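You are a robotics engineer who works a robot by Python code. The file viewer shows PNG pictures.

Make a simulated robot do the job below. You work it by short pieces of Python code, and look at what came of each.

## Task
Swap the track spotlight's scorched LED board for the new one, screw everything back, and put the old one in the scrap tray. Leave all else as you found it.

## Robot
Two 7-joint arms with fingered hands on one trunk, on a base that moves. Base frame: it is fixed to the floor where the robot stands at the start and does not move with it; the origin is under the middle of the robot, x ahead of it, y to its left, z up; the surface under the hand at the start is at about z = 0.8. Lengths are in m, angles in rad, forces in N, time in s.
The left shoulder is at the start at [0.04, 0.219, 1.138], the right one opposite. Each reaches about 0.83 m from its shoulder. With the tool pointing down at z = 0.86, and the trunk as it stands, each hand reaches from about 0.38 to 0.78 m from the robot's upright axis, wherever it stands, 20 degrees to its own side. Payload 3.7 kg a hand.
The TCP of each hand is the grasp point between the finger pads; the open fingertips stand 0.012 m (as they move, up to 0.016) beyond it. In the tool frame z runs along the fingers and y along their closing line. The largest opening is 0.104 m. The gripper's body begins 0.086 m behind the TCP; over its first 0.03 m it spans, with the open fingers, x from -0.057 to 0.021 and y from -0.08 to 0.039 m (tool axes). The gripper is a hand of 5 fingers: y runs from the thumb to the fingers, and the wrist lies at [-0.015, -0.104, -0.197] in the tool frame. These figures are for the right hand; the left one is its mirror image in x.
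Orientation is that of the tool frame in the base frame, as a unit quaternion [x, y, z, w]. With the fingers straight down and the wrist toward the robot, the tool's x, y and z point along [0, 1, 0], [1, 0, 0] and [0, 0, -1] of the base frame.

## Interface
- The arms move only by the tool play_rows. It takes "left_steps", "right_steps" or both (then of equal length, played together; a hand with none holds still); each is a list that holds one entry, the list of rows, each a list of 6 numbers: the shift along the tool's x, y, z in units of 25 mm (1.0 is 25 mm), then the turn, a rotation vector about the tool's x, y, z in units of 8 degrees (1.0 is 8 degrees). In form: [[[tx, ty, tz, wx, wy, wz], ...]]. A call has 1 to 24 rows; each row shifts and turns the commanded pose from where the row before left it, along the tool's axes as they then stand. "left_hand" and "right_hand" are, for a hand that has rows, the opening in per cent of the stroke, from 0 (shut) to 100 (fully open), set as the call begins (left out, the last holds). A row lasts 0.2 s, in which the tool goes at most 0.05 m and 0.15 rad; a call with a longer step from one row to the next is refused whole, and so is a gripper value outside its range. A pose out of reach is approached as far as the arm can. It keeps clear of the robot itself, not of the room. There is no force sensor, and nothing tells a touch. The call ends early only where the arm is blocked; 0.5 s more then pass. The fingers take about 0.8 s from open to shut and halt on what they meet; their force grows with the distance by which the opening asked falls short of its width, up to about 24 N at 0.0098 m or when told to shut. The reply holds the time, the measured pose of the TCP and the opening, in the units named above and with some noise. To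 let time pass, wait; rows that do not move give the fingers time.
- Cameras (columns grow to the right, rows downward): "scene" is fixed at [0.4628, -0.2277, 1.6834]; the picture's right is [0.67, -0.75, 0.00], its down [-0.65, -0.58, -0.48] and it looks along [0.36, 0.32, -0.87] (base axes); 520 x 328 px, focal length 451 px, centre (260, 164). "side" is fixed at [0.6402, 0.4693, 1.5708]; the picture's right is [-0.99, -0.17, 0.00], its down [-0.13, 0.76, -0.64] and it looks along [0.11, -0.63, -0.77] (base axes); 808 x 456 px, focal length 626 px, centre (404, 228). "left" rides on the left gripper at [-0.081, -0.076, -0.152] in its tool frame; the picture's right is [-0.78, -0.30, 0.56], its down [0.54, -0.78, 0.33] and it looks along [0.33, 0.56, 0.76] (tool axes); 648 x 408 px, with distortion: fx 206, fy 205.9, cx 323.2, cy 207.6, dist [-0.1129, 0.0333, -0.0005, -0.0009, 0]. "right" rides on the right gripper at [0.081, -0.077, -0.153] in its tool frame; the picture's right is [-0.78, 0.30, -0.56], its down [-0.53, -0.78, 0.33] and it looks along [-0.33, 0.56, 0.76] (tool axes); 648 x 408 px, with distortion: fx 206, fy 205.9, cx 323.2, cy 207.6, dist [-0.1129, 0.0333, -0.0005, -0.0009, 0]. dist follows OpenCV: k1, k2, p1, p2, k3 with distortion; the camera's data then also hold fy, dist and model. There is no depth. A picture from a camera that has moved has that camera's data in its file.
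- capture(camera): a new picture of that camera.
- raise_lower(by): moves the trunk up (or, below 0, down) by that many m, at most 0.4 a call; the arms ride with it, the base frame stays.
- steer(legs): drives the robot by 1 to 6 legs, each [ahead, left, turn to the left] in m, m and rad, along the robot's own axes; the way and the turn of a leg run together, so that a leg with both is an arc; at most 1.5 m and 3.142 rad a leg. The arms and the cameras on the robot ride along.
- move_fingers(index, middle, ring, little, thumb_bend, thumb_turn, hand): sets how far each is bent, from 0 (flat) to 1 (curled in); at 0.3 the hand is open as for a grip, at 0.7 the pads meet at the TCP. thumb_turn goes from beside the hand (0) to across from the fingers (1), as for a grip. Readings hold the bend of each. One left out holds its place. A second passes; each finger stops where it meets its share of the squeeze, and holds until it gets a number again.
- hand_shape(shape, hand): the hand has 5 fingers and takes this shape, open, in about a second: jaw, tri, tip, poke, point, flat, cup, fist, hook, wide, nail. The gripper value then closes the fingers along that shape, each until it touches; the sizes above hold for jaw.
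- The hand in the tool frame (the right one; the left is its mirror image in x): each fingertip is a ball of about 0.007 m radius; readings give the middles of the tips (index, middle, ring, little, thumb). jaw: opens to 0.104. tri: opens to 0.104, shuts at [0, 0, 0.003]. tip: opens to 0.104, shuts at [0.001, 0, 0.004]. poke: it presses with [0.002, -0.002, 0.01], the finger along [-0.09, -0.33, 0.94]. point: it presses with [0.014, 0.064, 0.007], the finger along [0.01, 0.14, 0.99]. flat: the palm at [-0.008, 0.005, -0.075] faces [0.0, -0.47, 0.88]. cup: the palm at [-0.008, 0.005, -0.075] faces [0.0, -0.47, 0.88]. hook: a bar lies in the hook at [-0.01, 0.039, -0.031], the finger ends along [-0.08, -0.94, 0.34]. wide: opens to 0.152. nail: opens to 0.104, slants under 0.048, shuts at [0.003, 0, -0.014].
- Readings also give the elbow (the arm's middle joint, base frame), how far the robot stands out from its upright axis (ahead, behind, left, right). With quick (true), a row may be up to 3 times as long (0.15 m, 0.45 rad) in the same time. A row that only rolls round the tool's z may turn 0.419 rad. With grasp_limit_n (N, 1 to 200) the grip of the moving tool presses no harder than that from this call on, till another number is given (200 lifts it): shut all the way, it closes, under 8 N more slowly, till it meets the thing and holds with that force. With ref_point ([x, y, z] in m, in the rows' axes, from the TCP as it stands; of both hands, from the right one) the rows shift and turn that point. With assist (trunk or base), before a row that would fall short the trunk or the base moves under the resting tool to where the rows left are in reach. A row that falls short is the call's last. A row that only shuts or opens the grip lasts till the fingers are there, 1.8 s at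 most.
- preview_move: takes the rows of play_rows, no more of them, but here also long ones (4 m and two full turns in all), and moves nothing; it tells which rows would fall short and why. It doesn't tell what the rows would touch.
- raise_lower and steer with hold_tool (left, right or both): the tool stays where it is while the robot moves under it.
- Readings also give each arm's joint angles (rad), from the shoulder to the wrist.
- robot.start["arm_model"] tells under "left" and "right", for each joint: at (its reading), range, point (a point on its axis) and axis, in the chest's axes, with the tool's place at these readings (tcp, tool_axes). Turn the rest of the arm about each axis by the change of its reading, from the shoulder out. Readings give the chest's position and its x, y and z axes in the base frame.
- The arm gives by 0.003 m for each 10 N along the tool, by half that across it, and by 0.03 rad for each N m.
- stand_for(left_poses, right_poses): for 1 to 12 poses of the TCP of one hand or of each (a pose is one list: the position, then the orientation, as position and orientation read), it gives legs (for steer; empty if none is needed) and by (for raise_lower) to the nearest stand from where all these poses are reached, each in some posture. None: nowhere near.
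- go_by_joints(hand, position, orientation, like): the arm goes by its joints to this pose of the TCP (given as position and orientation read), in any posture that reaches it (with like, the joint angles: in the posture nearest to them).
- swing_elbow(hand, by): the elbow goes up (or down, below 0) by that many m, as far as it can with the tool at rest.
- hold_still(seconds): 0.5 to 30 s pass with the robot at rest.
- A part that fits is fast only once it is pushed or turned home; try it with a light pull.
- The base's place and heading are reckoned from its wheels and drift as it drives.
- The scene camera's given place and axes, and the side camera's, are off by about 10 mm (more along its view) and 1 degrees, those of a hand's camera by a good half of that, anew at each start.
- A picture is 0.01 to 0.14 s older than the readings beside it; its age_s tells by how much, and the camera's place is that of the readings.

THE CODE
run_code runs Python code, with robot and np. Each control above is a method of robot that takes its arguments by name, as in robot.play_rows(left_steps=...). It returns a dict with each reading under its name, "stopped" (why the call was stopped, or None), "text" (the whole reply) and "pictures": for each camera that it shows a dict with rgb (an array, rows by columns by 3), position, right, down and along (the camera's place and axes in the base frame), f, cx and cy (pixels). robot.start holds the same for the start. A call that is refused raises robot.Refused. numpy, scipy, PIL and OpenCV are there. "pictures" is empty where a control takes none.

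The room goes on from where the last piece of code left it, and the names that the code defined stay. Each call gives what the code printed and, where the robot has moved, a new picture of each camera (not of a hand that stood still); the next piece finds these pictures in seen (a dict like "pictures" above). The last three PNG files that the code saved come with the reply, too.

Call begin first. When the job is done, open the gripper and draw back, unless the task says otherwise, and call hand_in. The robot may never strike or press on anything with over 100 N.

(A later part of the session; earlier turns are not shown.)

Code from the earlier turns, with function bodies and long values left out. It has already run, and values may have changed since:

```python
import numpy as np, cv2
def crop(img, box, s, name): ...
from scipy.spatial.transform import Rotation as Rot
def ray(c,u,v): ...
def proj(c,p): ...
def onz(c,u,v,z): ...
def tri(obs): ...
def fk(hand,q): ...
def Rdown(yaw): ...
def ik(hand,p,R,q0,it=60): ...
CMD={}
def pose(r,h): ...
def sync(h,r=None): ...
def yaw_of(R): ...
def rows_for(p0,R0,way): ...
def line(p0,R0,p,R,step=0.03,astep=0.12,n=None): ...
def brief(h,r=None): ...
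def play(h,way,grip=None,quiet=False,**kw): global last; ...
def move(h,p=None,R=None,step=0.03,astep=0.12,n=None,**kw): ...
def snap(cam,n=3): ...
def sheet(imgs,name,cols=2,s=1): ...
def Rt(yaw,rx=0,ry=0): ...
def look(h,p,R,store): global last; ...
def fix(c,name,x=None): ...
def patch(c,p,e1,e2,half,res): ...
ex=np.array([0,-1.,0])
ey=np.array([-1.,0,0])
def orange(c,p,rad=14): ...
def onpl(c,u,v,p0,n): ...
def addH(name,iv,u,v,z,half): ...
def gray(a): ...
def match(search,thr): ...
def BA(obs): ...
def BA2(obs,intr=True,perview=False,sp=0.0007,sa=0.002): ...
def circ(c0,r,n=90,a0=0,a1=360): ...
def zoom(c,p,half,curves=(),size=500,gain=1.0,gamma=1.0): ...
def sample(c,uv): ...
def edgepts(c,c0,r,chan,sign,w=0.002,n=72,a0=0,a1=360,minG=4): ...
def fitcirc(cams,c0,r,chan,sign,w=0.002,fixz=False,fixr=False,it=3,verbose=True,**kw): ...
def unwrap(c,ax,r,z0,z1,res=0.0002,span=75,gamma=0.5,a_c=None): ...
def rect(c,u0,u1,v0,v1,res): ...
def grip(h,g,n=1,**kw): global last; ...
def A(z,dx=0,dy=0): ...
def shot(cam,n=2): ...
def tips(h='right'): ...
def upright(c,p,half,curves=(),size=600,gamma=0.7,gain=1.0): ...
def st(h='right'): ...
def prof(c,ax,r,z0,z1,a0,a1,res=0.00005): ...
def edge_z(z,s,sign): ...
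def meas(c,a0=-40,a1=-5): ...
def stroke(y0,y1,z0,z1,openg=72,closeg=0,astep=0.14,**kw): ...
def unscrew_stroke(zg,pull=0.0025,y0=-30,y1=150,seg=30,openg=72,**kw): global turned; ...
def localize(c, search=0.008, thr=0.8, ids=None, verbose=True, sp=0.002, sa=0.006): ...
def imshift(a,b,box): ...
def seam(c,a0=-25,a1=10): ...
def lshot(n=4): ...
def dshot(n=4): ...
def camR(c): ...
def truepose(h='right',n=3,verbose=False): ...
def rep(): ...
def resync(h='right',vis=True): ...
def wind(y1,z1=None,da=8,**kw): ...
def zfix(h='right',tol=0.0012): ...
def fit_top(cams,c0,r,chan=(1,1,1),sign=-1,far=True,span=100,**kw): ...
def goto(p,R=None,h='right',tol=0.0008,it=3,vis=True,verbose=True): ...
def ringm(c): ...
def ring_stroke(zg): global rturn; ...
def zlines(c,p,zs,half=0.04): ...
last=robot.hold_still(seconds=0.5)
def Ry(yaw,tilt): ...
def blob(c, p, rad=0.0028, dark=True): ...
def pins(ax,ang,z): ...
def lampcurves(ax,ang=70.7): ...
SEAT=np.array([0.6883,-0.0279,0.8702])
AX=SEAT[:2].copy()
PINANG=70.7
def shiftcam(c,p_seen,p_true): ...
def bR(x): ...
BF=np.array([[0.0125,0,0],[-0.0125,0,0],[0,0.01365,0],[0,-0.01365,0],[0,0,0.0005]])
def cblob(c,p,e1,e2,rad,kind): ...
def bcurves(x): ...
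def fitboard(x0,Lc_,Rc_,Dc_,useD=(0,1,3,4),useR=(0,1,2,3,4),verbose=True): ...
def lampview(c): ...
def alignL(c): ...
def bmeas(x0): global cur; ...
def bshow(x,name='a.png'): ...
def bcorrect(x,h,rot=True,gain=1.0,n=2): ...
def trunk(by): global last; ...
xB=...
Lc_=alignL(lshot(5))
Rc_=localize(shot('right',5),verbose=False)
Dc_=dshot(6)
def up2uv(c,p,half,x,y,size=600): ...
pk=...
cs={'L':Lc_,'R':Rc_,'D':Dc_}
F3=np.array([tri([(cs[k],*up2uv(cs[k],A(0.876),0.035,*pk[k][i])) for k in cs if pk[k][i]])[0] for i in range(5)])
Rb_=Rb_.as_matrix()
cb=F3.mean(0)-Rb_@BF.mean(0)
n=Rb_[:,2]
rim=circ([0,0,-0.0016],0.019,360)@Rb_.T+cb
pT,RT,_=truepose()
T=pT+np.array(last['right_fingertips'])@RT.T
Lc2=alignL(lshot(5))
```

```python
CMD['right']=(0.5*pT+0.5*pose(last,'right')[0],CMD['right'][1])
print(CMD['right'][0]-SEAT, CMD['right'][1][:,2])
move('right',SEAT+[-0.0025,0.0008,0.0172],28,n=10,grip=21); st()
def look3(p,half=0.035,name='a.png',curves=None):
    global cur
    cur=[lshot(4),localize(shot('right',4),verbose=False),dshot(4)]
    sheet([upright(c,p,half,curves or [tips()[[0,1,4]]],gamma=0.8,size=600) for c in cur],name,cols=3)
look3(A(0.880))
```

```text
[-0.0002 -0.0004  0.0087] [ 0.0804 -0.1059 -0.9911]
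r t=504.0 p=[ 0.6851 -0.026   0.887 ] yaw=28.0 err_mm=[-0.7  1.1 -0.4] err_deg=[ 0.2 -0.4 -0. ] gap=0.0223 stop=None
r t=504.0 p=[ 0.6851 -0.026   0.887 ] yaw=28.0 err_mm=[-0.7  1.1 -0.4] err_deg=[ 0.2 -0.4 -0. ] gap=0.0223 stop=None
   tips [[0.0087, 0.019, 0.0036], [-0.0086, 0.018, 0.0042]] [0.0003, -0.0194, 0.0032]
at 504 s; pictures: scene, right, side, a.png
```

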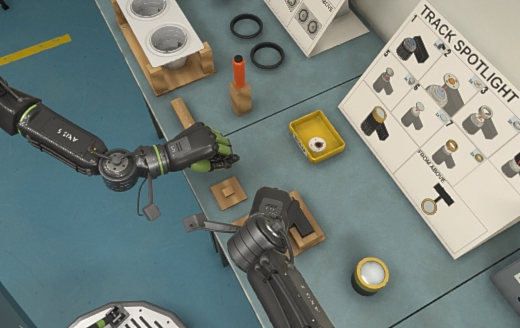

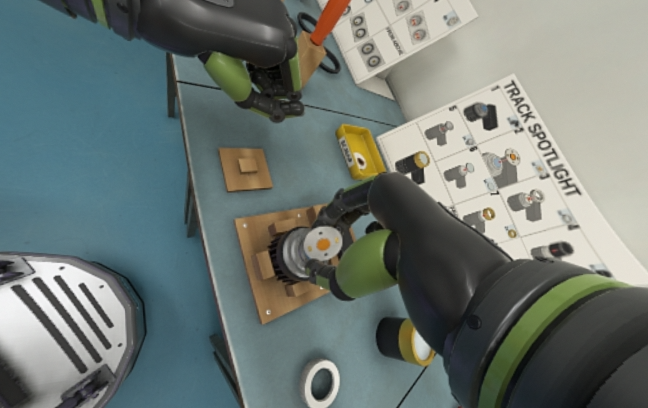

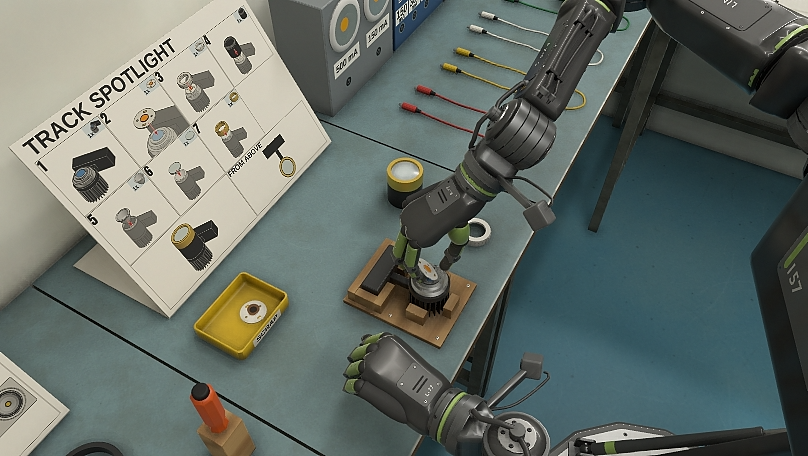

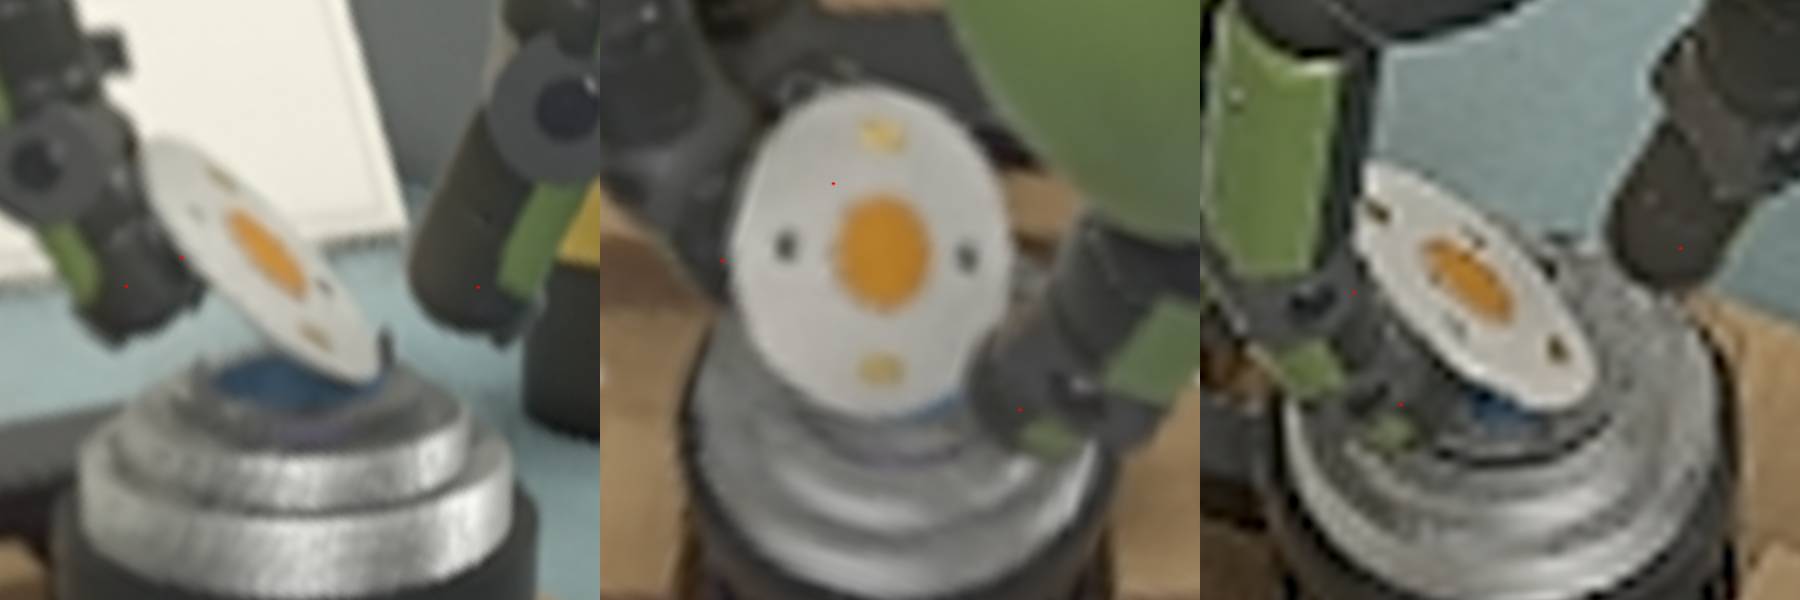

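```python
grip('right',13,n=2,grasp_limit_n=4); st()
look3(A(0.880),name='a.png')
grip('right',6,n=2); st()
look3(A(0.880),name='b.png')
```

```text
r t=505.6 p=[ 0.6853 -0.0259  0.8869] yaw=28.0 err_mm=[-0.5  1.2 -0.5] err_deg=[ 0.1 -0.3 -0. ] gap=0.0147 stop=None
   tips [[0.0093, 0.0133, 0.0036], [-0.0093, 0.0141, 0.0038]] [0.0004, -0.0151, 0.0031]
r t=507.7 p=[ 0.6853 -0.026   0.8869] yaw=28.0 err_mm=[-0.5  1.1 -0.5] err_deg=[ 0.1 -0.3 -0. ] gap=0.0061 stop=None
   tips [[0.0096, 0.0092, 0.0046], [-0.0091, 0.0109, 0.0036]] [-0.0004, -0.0112, 0.0035]
at 508 s; pictures: scene, right, side, a.png, b.png
```

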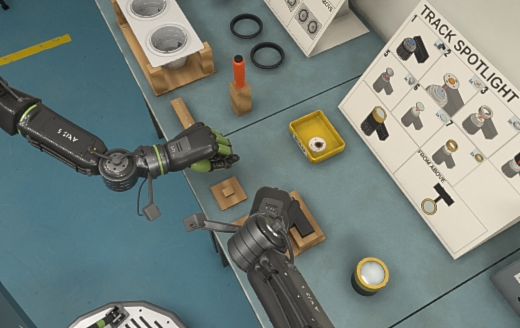

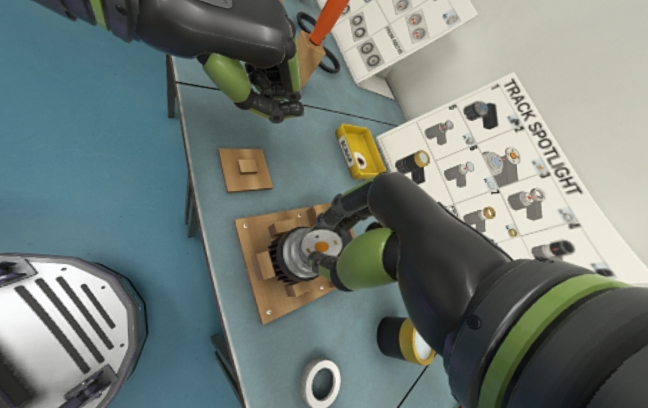

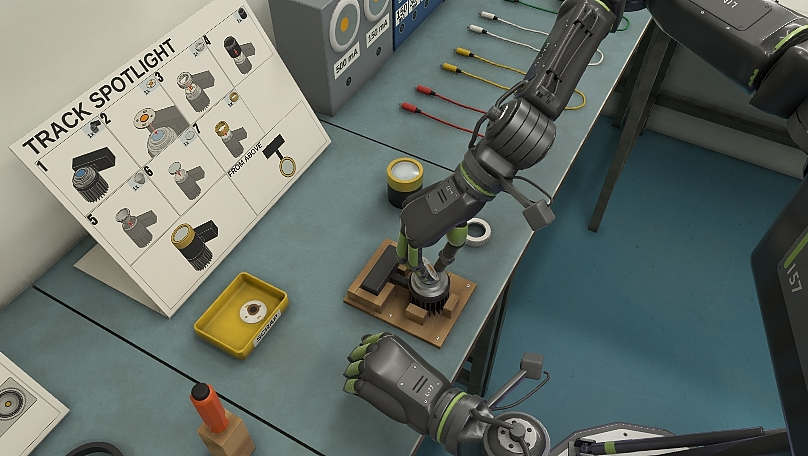

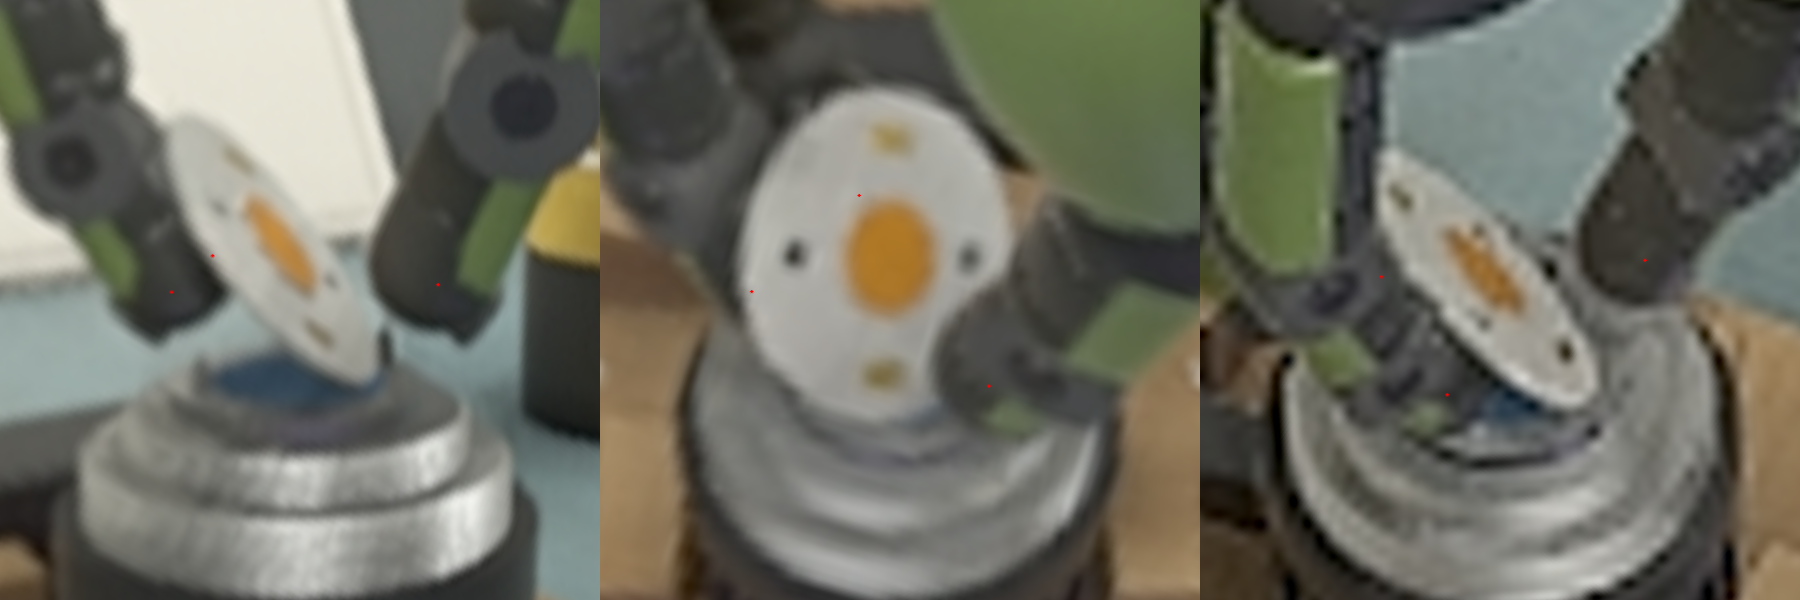

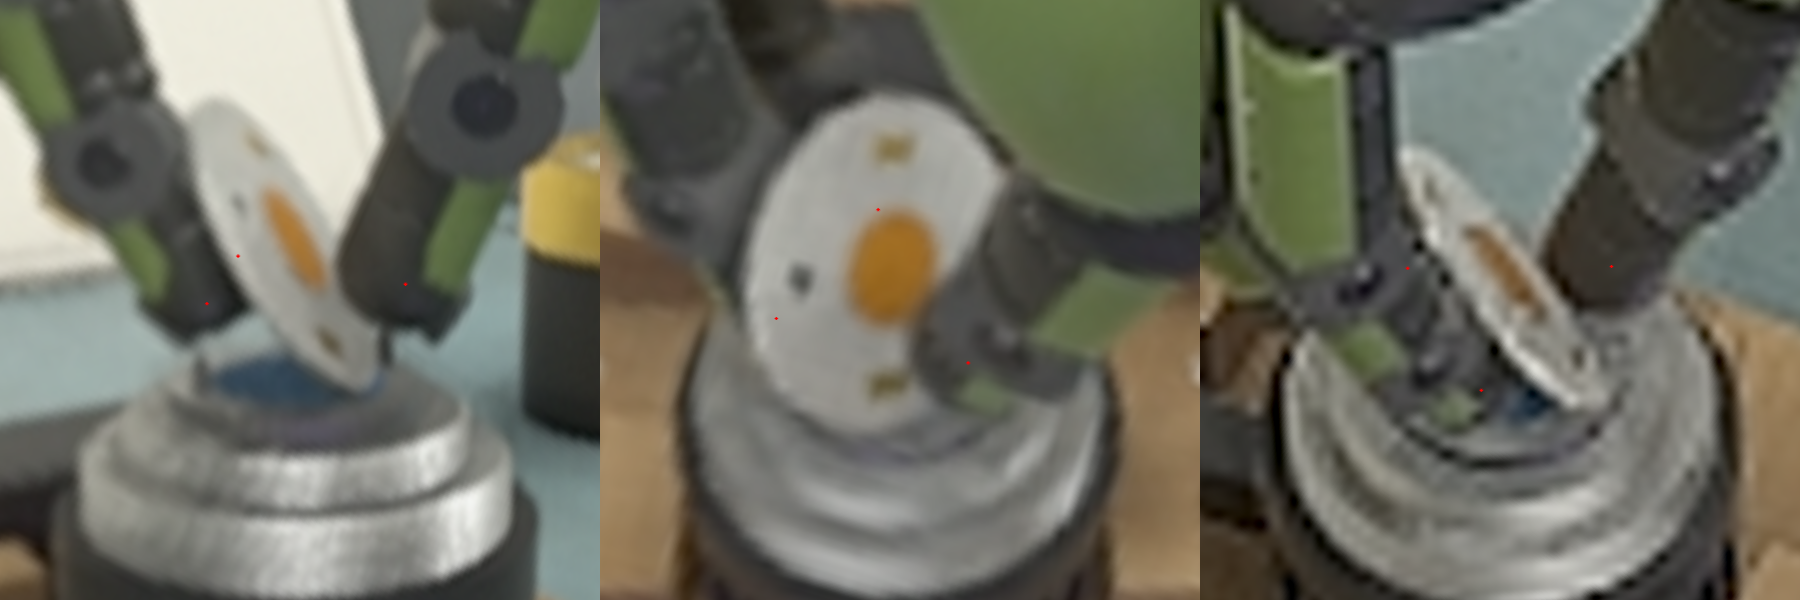

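```python
grip('right',0,n=3,grasp_limit_n=5); st()
look3(A(0.882),name='a.png')
move('right',CMD['right'][0]+[0,0,0.005],step=0.001); st()
look3(A(0.885),name='b.png')
```

```text
r t=509.1 p=[ 0.6854 -0.0259  0.8871] yaw=28.0 err_mm=[-0.4  1.2 -0.3] err_deg=[ 0.1 -0.3 -0. ] gap=0.0003 stop=None
   tips [[0.0085, 0.0057, 0.0052], [-0.0082, 0.0054, 0.0042]] [0.0001, -0.0068, 0.004]
r t=510.6 p=[ 0.6882 -0.0272  0.8923] yaw=28.0 err_mm=[ 2.4 -0.1 -0.1] err_deg=[ 0.1 -0.3 -0. ] gap=0.0003 stop=None
r t=510.6 p=[ 0.6882 -0.0272  0.8923] yaw=28.0 err_mm=[ 2.4 -0.1 -0.1] err_deg=[ 0.1 -0.3 -0. ] gap=0.0003 stop=None
   tips [[0.0085, 0.0057, 0.0052], [-0.0082, 0.0054, 0.0042]] [0.0001, -0.0068, 0.004]
at 511 s; pictures: scene, right, side, a.png, b.png
```

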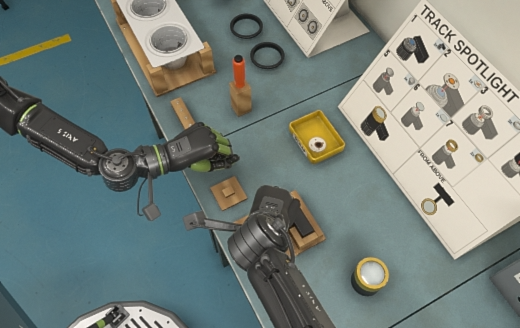

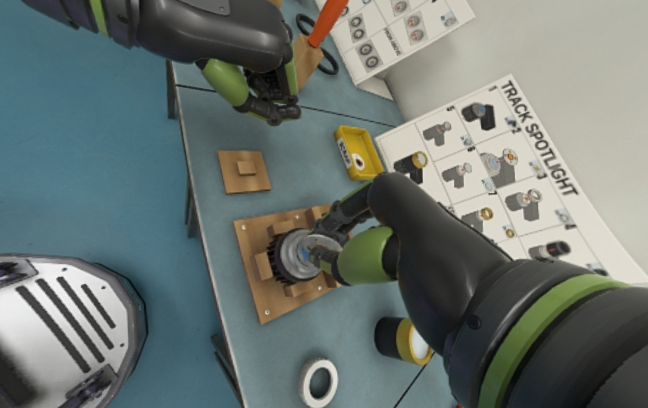

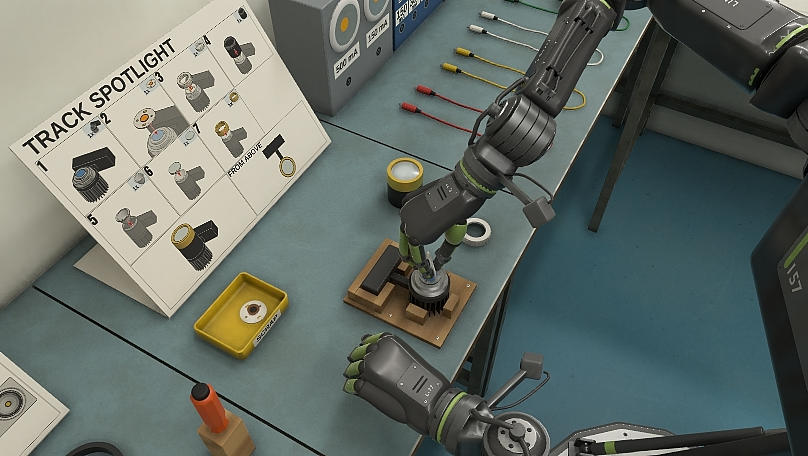

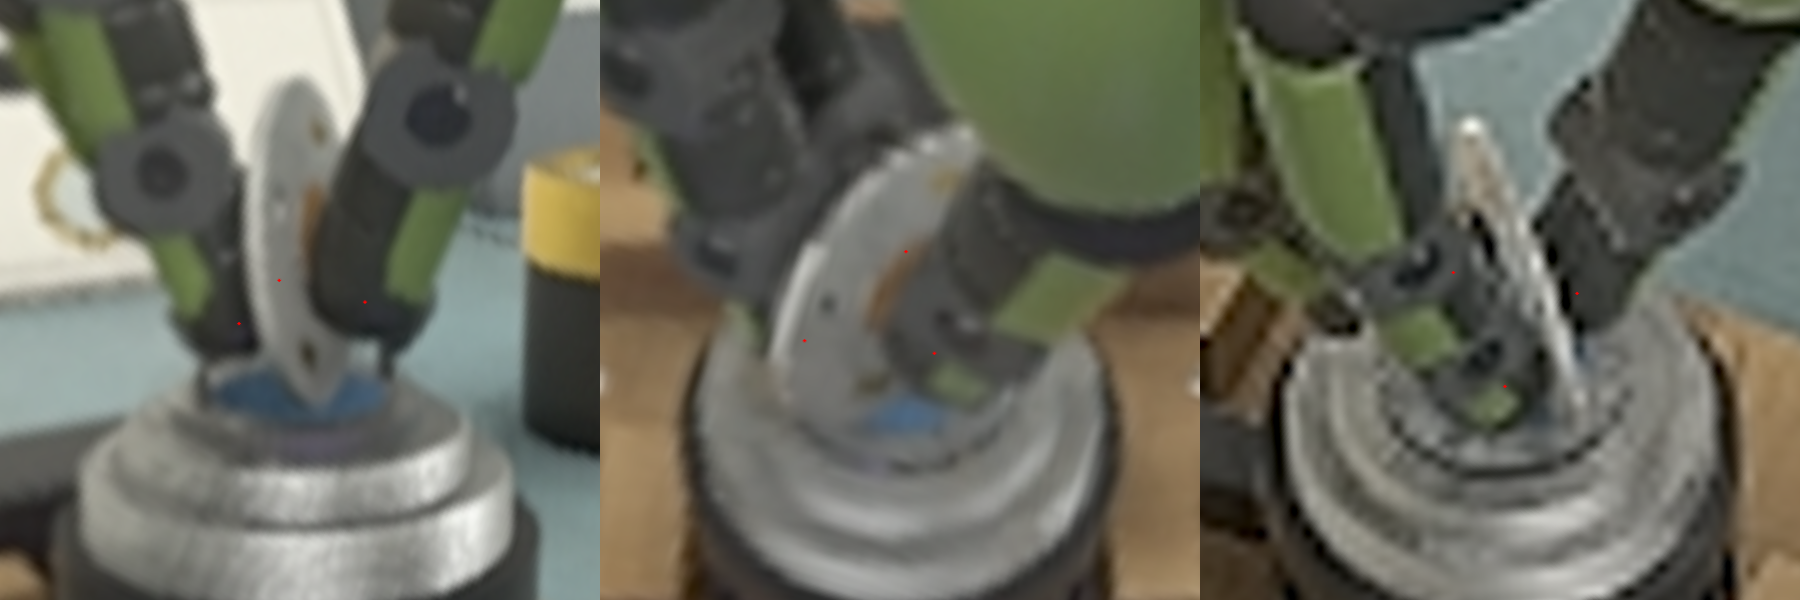

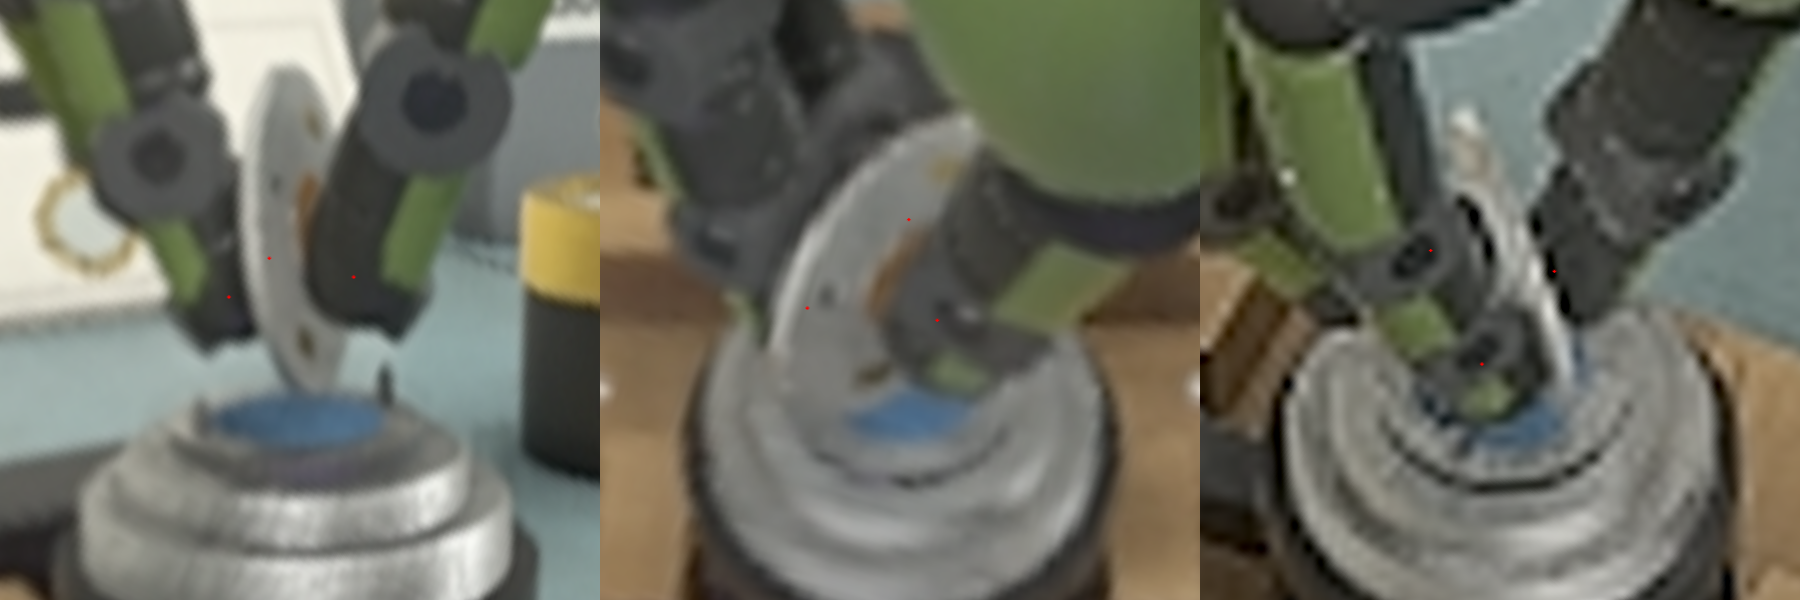

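```python
move('right',CMD['right'][0]+[0,0,0.025],step=0.006,quiet=True)
way=line(*CMD['left'],[0.74,0.21,0.89],Ry(-15,45),step=0.02); way+=line(*way[-1],[0.755,0.285,0.868],Ry(0,45),step=0.02)
play('left',way)
LD=np.array([0.80,0.108])
move('right',[*LD,0.90],Ry(30,-12),step=0.015)
move('right',[*LD,0.83],step=0.01)
goto([*LD,0.8205],Ry(30,-12),it=2,tol=0.001); st()
look3([*LD,0.815],half=0.04,curves=[circ([*LD,0.801],0.003,8)])
```

```text
l t=514.2 p=[0.754  0.2834 0.8698] yaw=-0.1 err_mm=[-1.  -1.6  1.8] err_deg=[-0.2  0.1 -0.3] gap=0.0001 stop=None
r t=517.6 p=[0.8032 0.1077 0.8994] yaw=30.1 err_mm=[ 3.2 -0.3 -0.6] err_deg=[ 0.  -0.3  0.1] gap=0.0003 stop=None
r t=519.6 p=[0.8016 0.1077 0.8283] yaw=29.9 err_mm=[ 1.6 -0.3 -1.7] err_deg=[ 0.2 -0.  -0.1] gap=0.0003 stop=None
  goto err [0.9 1.4 0.4] [ 0.15 -0.17 -0.04]
  goto err [-0.3 -0.2  0.4] [ 0.06 -0.09 -0.05]
r t=520.8 p=[0.8003 0.108  0.8203] yaw=29.9 err_mm=[ 0.3  0.  -0.2] err_deg=[ 0.1 -0.1 -0.1] gap=0.0003 stop=None
   tips [[0.0085, 0.0057, 0.0052], [-0.0085, 0.0055, 0.0038]] [-0.0002, -0.0065, 0.0034]
at 521 s; pictures: scene, right, left, side, a.png
```

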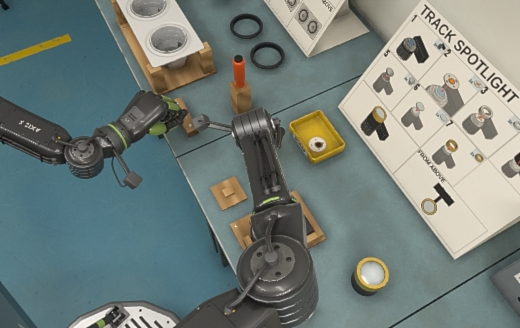

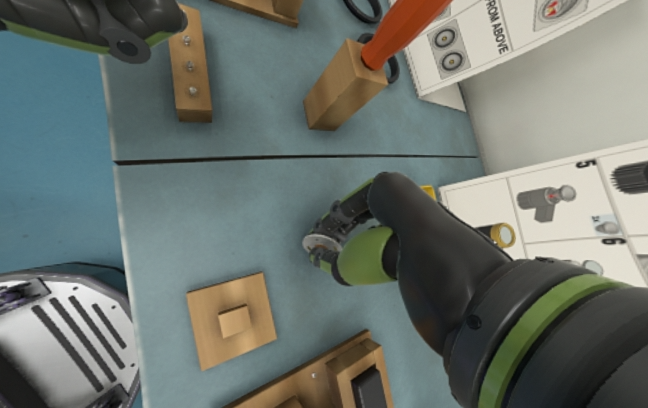

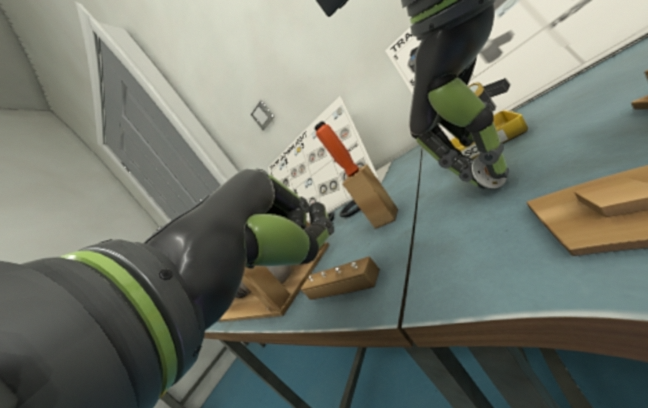

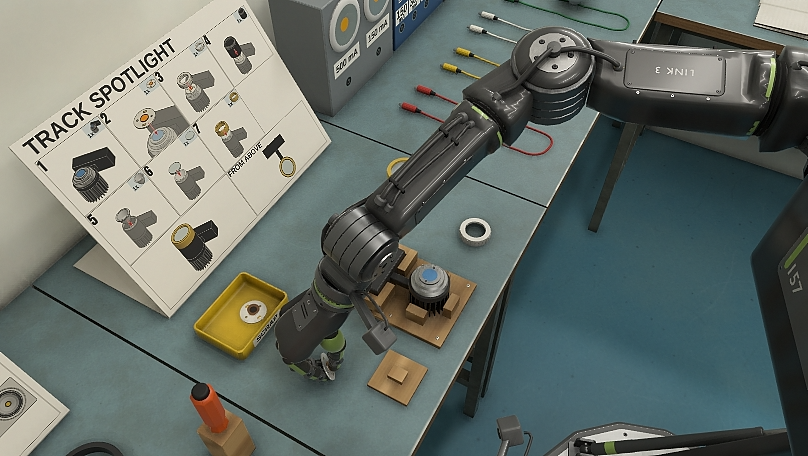

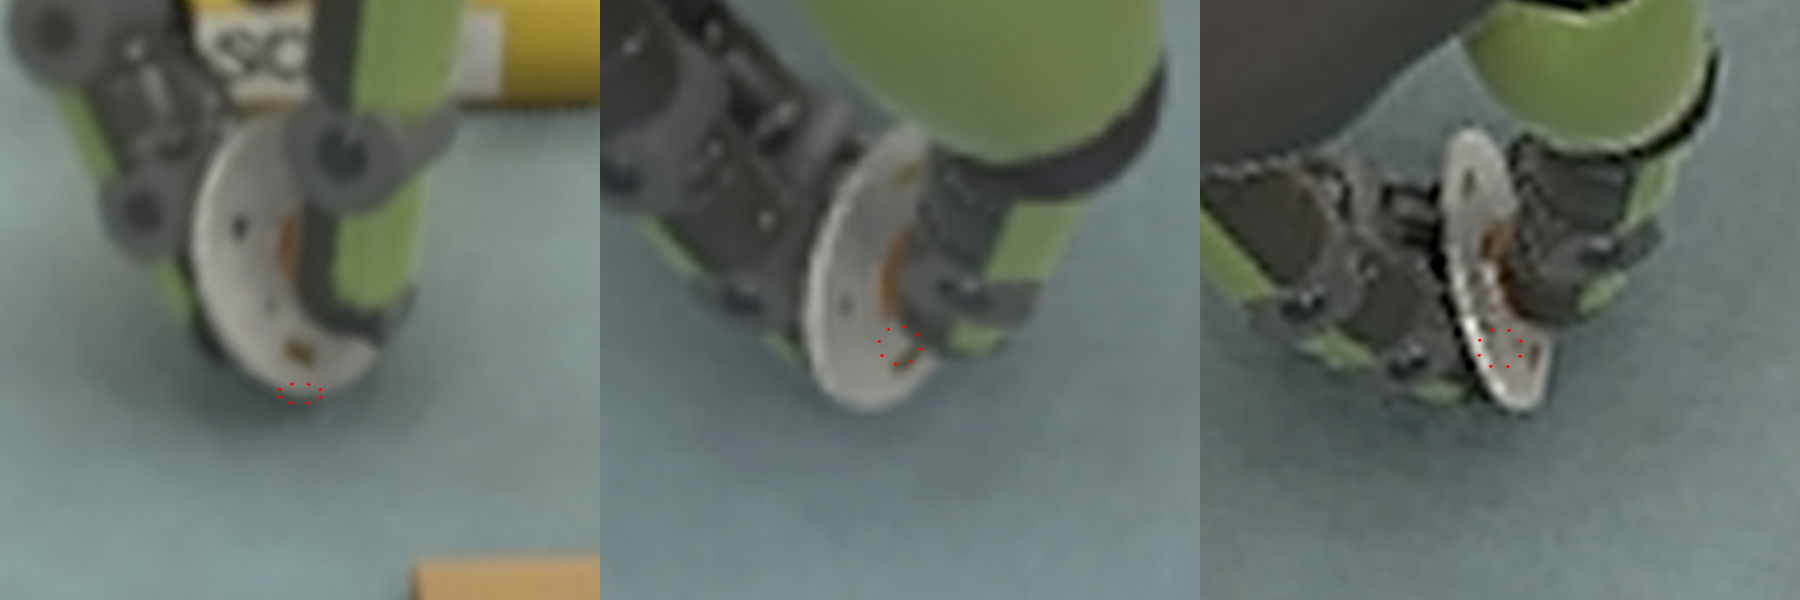

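```python
f30=np.array([np.cos(np.radians(30)),np.sin(np.radians(30)),0])
move('right',[*LD,0.8178],step=0.001)
move('right',np.array([*LD,0.8170])+0.002*f30,Ry(30,-6),n=3,grip=14)
move('right',np.array([*LD,0.8150])+0.008*f30,Ry(30,0),n=4,grip=30)
move('right',np.array([*LD,0.8150])+0.018*f30,Ry(30,0),n=5,grip=56); st()
look3(np.array([*LD,0.808])+0.015*f30,half=0.05)
```

```text
r t=521.7 p=[0.8016 0.1068 0.8179] yaw=29.9 err_mm=[ 1.6 -1.2  0.1] err_deg=[ 0.1 -0.1 -0.1] gap=0.0003 stop=None
r t=522.8 p=[0.8023 0.1074 0.817 ] yaw=30.0 err_mm=[ 0.6 -1.6  0. ] err_deg=[-0.1 -0.2  0.1] gap=0.0131 stop=None
r t=524.0 p=[0.8071 0.1124 0.8146] yaw=30.0 err_mm=[ 0.2  0.4 -0.4] err_deg=[ 0.   0.3 -0. ] gap=0.0283 stop=None
r t=525.3 p=[0.8165 0.1151 0.814 ] yaw=30.1 err_mm=[ 0.9 -1.9 -1. ] err_deg=[0.  0.3 0.1] gap=0.0569 stop=None
r t=525.3 p=[0.8165 0.1151 0.814 ] yaw=30.1 err_mm=[ 0.9 -1.9 -1. ] err_deg=[0.  0.3 0.1] gap=0.0569 stop=None
   tips [[0.0093, 0.0363, 0.0045], [-0.0092, 0.036, 0.004]] [0.0003, -0.0369, 0.0022]
at 525 s; pictures: scene, right, side, a.png
```

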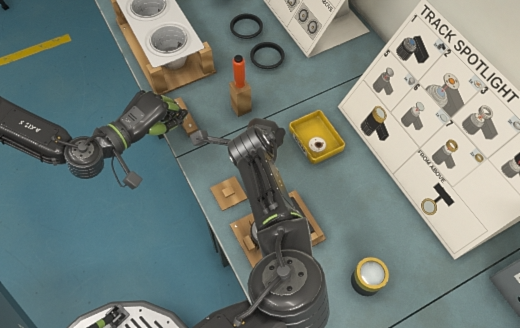

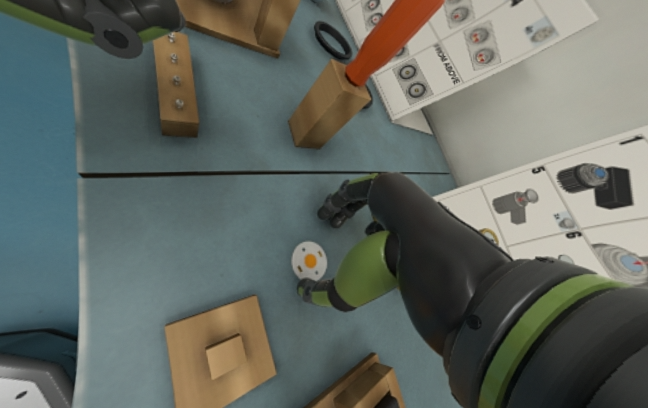

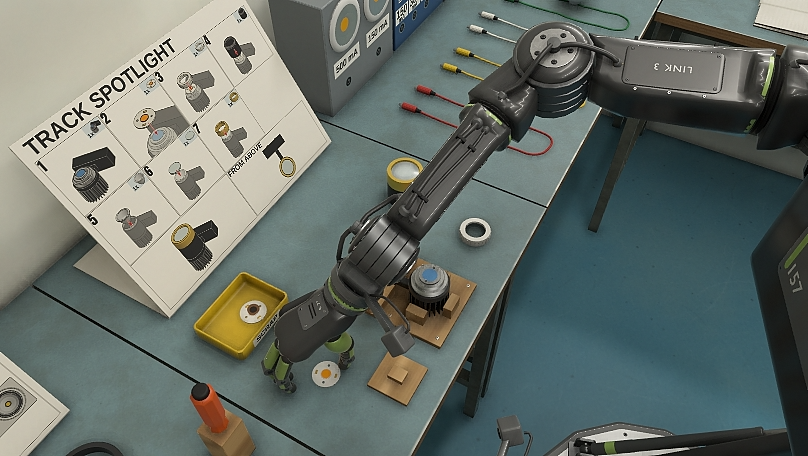

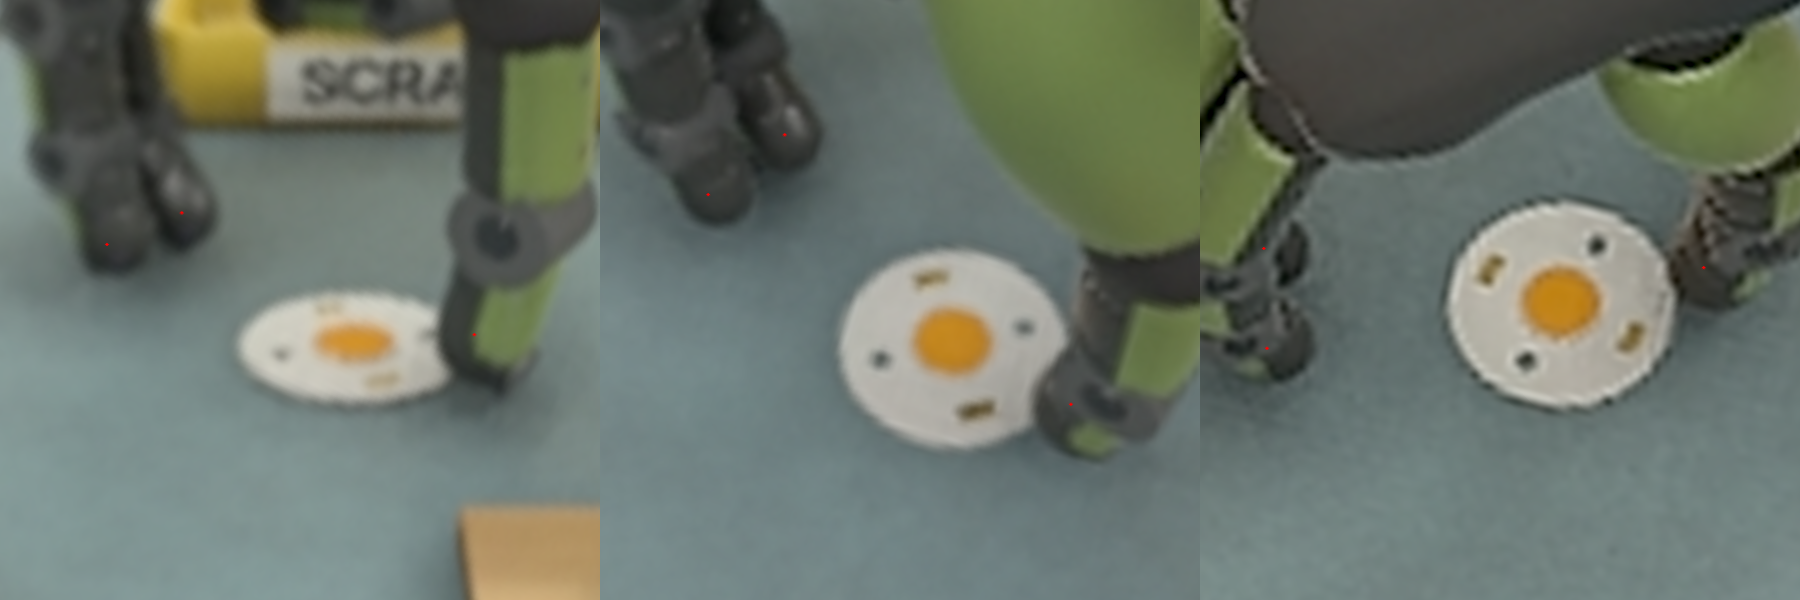

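```python
cur0=cur
move('right',CMD['right'][0]+[0,0,0.045],step=0.008,quiet=True)
Dc_=dshot(6); Rc_=localize(shot('right',4))
P0=np.array([*LD,0.808])+0.015*f30
c0=onz(Dc_,*up2uv(cur0[2],P0,0.05,361,303),0.8031); h1=onz(Dc_,*up2uv(cur0[2],P0,0.05,326,361),0.8026); h2=onz(Dc_,*up2uv(cur0[2],P0,0.05,396,245),0.8026)
ang=np.arctan2(*(h1-h2)[[1,0]]); print(c0,np.degrees(ang))
for c in [Dc_,Rc_,cur0[1]]:
    u_=np.array([np.cos(ang),np.sin(ang),0]); cz=np.array([*c0[:2],0.8026])
    hh=[onz(c,*blob(c,cz+s*0.0125*u_),0.8026) for s in(1,-1)]; print((hh[0]+hh[1])/2,np.degrees(np.arctan2(*(hh[0]-hh[1])[[1,0]])),np.linalg.norm(hh[0]-hh[1]))
    if c is Dc_: BP=(hh[0]+hh[1])/2; BANG=np.degrees(np.arctan2(*(hh[0]-hh[1])[[1,0]]))
last=robot.hand_shape(shape='nail',hand='right')
move('right',[BP[0],BP[1],0.83],60,quiet=True)
ims=[]
for g in [46,36]:
    grip('right',g,n=2,grasp_limit_n=200); st(); print(last['right_fingertips'])
    p,R,Rr=truepose(); c=shot('left',5); T=p+np.array(last['right_fingertips'])@R.T
    ims.append(upright(c,p+[0,0,0.008],0.055,zlines(c,p,[p[2],p[2]+0.005,p[2]+0.01],0.055)+[T[[0,4]]],size=800,gamma=0.6))
sheet(ims,'a.png')
```

```text
['sh0', 'sh3'] shift mm [-2.8  0.1 -0.3] rot [-0.37  0.09 -0.39] res 0.1
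[0.8046 0.1092 0.8031] 87.96478480272438
[0.8046 0.1089 0.8026] 87.59215986737632 0.024818702735919237
[0.8018 0.1079 0.8026] 88.22505573599949 0.025029557461374804
[0.8053 0.1085 0.8026] 87.12130864576679 0.025084473848304457
r t=531.5 p=[0.8055 0.1078 0.8291] yaw=59.7 err_mm=[ 0.9 -1.1 -0.9] err_deg=[-0.2  0.1 -0.3] gap=0.0474 stop=None
   tips [[0.0002, 0.0309, -0.0133], [-0.0089, -0.0038, -0.047]] [0.0009, -0.0303, -0.0139]
[[0.0002, 0.0309, -0.0133], [-0.0089, -0.0038, -0.047], [-0.0255, -0.0076, -0.0548], [-0.0367, -0.0078, -0.0617], [0.0009, -0.0303, -0.0139]]
no landmarks
r t=532.6 p=[0.8055 0.1078 0.8291] yaw=59.7 err_mm=[ 0.9 -1.1 -0.9] err_deg=[-0.2  0.1 -0.3] gap=0.0381 stop=None
   tips [[0.0022, 0.0261, -0.0144], [-0.0089, -0.0038, -0.047]] [0.001, -0.0267, -0.0147]
[[0.0022, 0.0261, -0.0144], [-0.0089, -0.0038, -0.047], [-0.0255, -0.0076, -0.0548], [-0.0364, -0.0074, -0.0615], [0.001, -0.0267, -0.0147]]
no landmarks
at 533 s; pictures: scene, right, side, a.png
```

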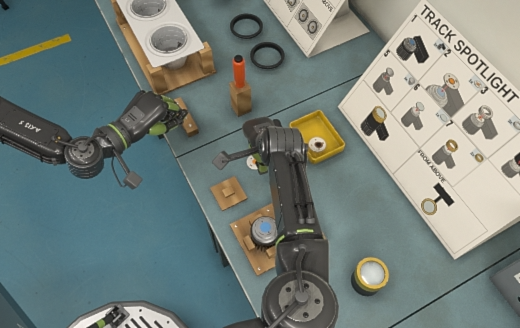

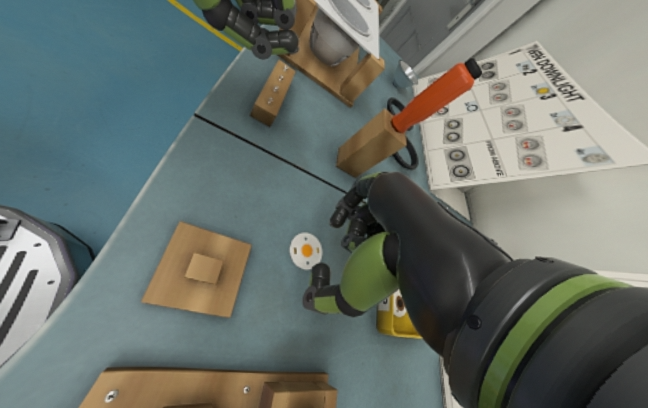

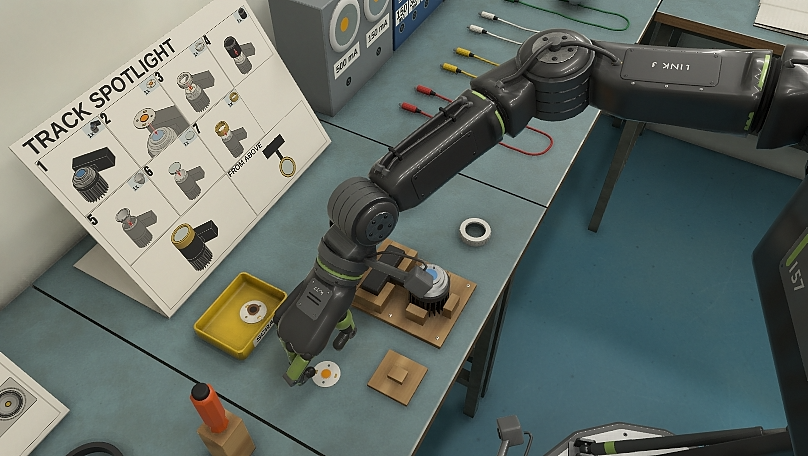

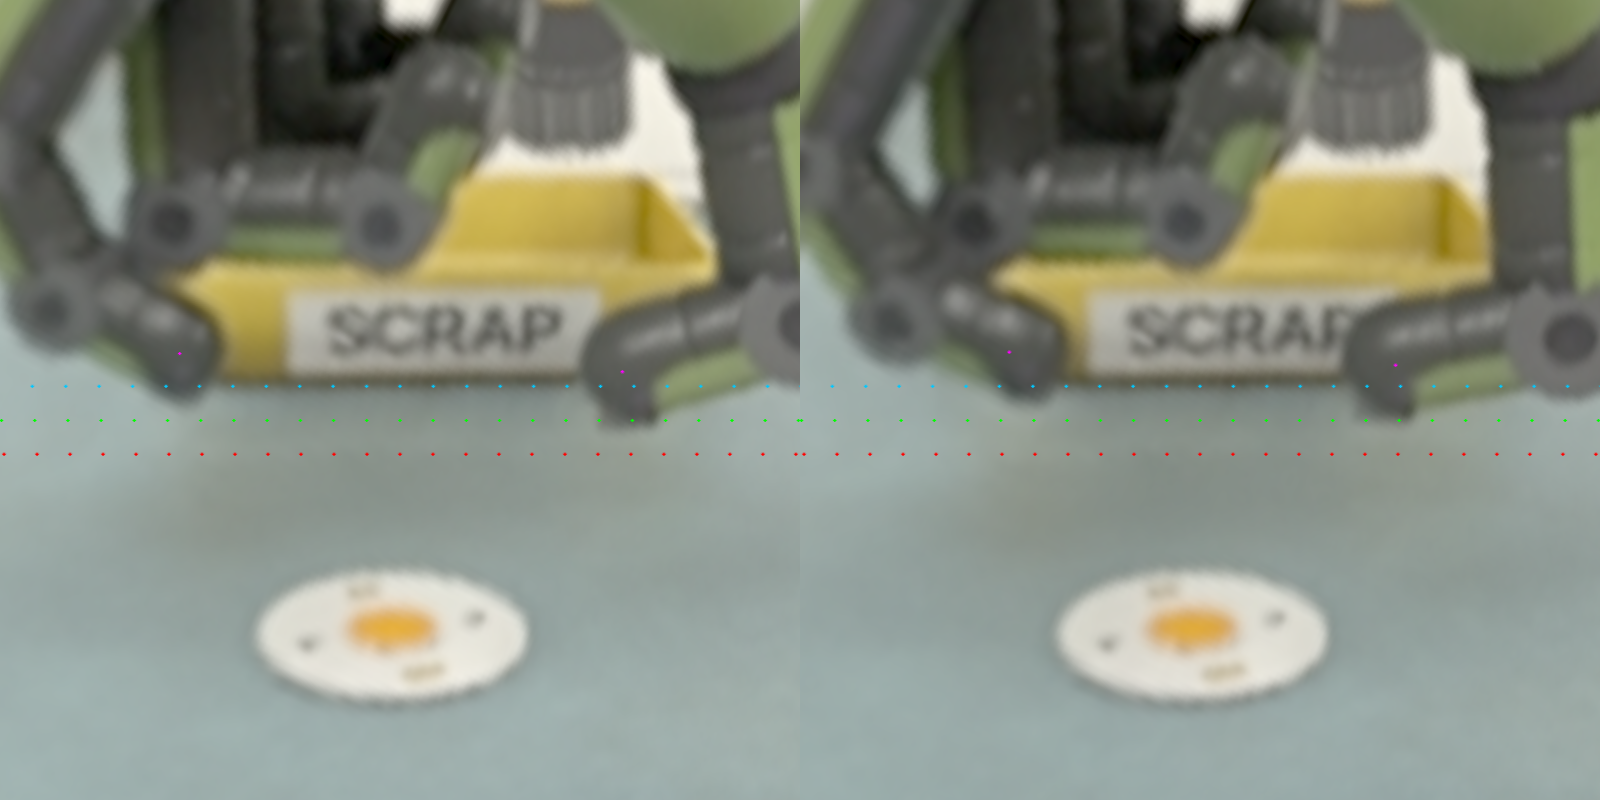

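```python
yp=53; Rp=Rdown(yp)
tgt=np.array([BP[0],BP[1],0])-Rp@np.array([0.0017,-0.0003,0])
grip('right',42)
move('right',[*tgt[:2],0.812],yp,step=0.006); 
goto([*tgt[:2],0.802],yp,vis=False,it=2,tol=0.001)
Ra=shot('right',4); uv=cblob(Ra,np.array([*BP[:2],0.8031]),ex,ey,0.0095,'col')[0]; q=onz(Ra,*uv,0.8031); p,R=pose(last,'right')
print('board in tool',R.T@(q-p)*1000)
move('right',[*tgt[:2],0.7935],step=0.002); st(); print(last['right_fingertips'])
cur=[shot('left',4),shot('right',4),dshot(4)]
sheet([upright(c,[*BP[:2],0.808],0.04,gamma=0.7) for c in cur],'a.png',cols=3)
```

```text
r t=534.3 p=[0.8072 0.107  0.8111] yaw=53.0 err_mm=[ 1.1 -1.1 -0.9] err_deg=[-0.   0.3  0. ] gap=0.0441 stop=None
  goto err [ 0.2 -3.5  0.6] [-0.07  0.14  0.17]
  goto err [ 0.4  1.2 -2.2] [-0.07  0.14  0.17]
board in tool [ 3.3783 -1.4771 -3.292 ]
r t=537.0 p=[0.8071 0.1096 0.793 ] yaw=53.2 err_mm=[ 1.   1.5 -0.5] err_deg=[0.  0.1 0.2] gap=0.0442 stop=None
r t=537.0 p=[0.8071 0.1096 0.793 ] yaw=53.2 err_mm=[ 1.   1.5 -0.5] err_deg=[0.  0.1 0.2] gap=0.0442 stop=None
   tips [[0.0023, 0.0291, -0.0141], [-0.0089, -0.0038, -0.047]] [0.0019, -0.0284, -0.0155]
[[0.0023, 0.0291, -0.0141], [-0.0089, -0.0038, -0.047], [-0.0255, -0.0076, -0.0548], [-0.0372, -0.0083, -0.0623], [0.0019, -0.0284, -0.0155]]
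at 537 s; pictures: scene, right, side, a.png
```

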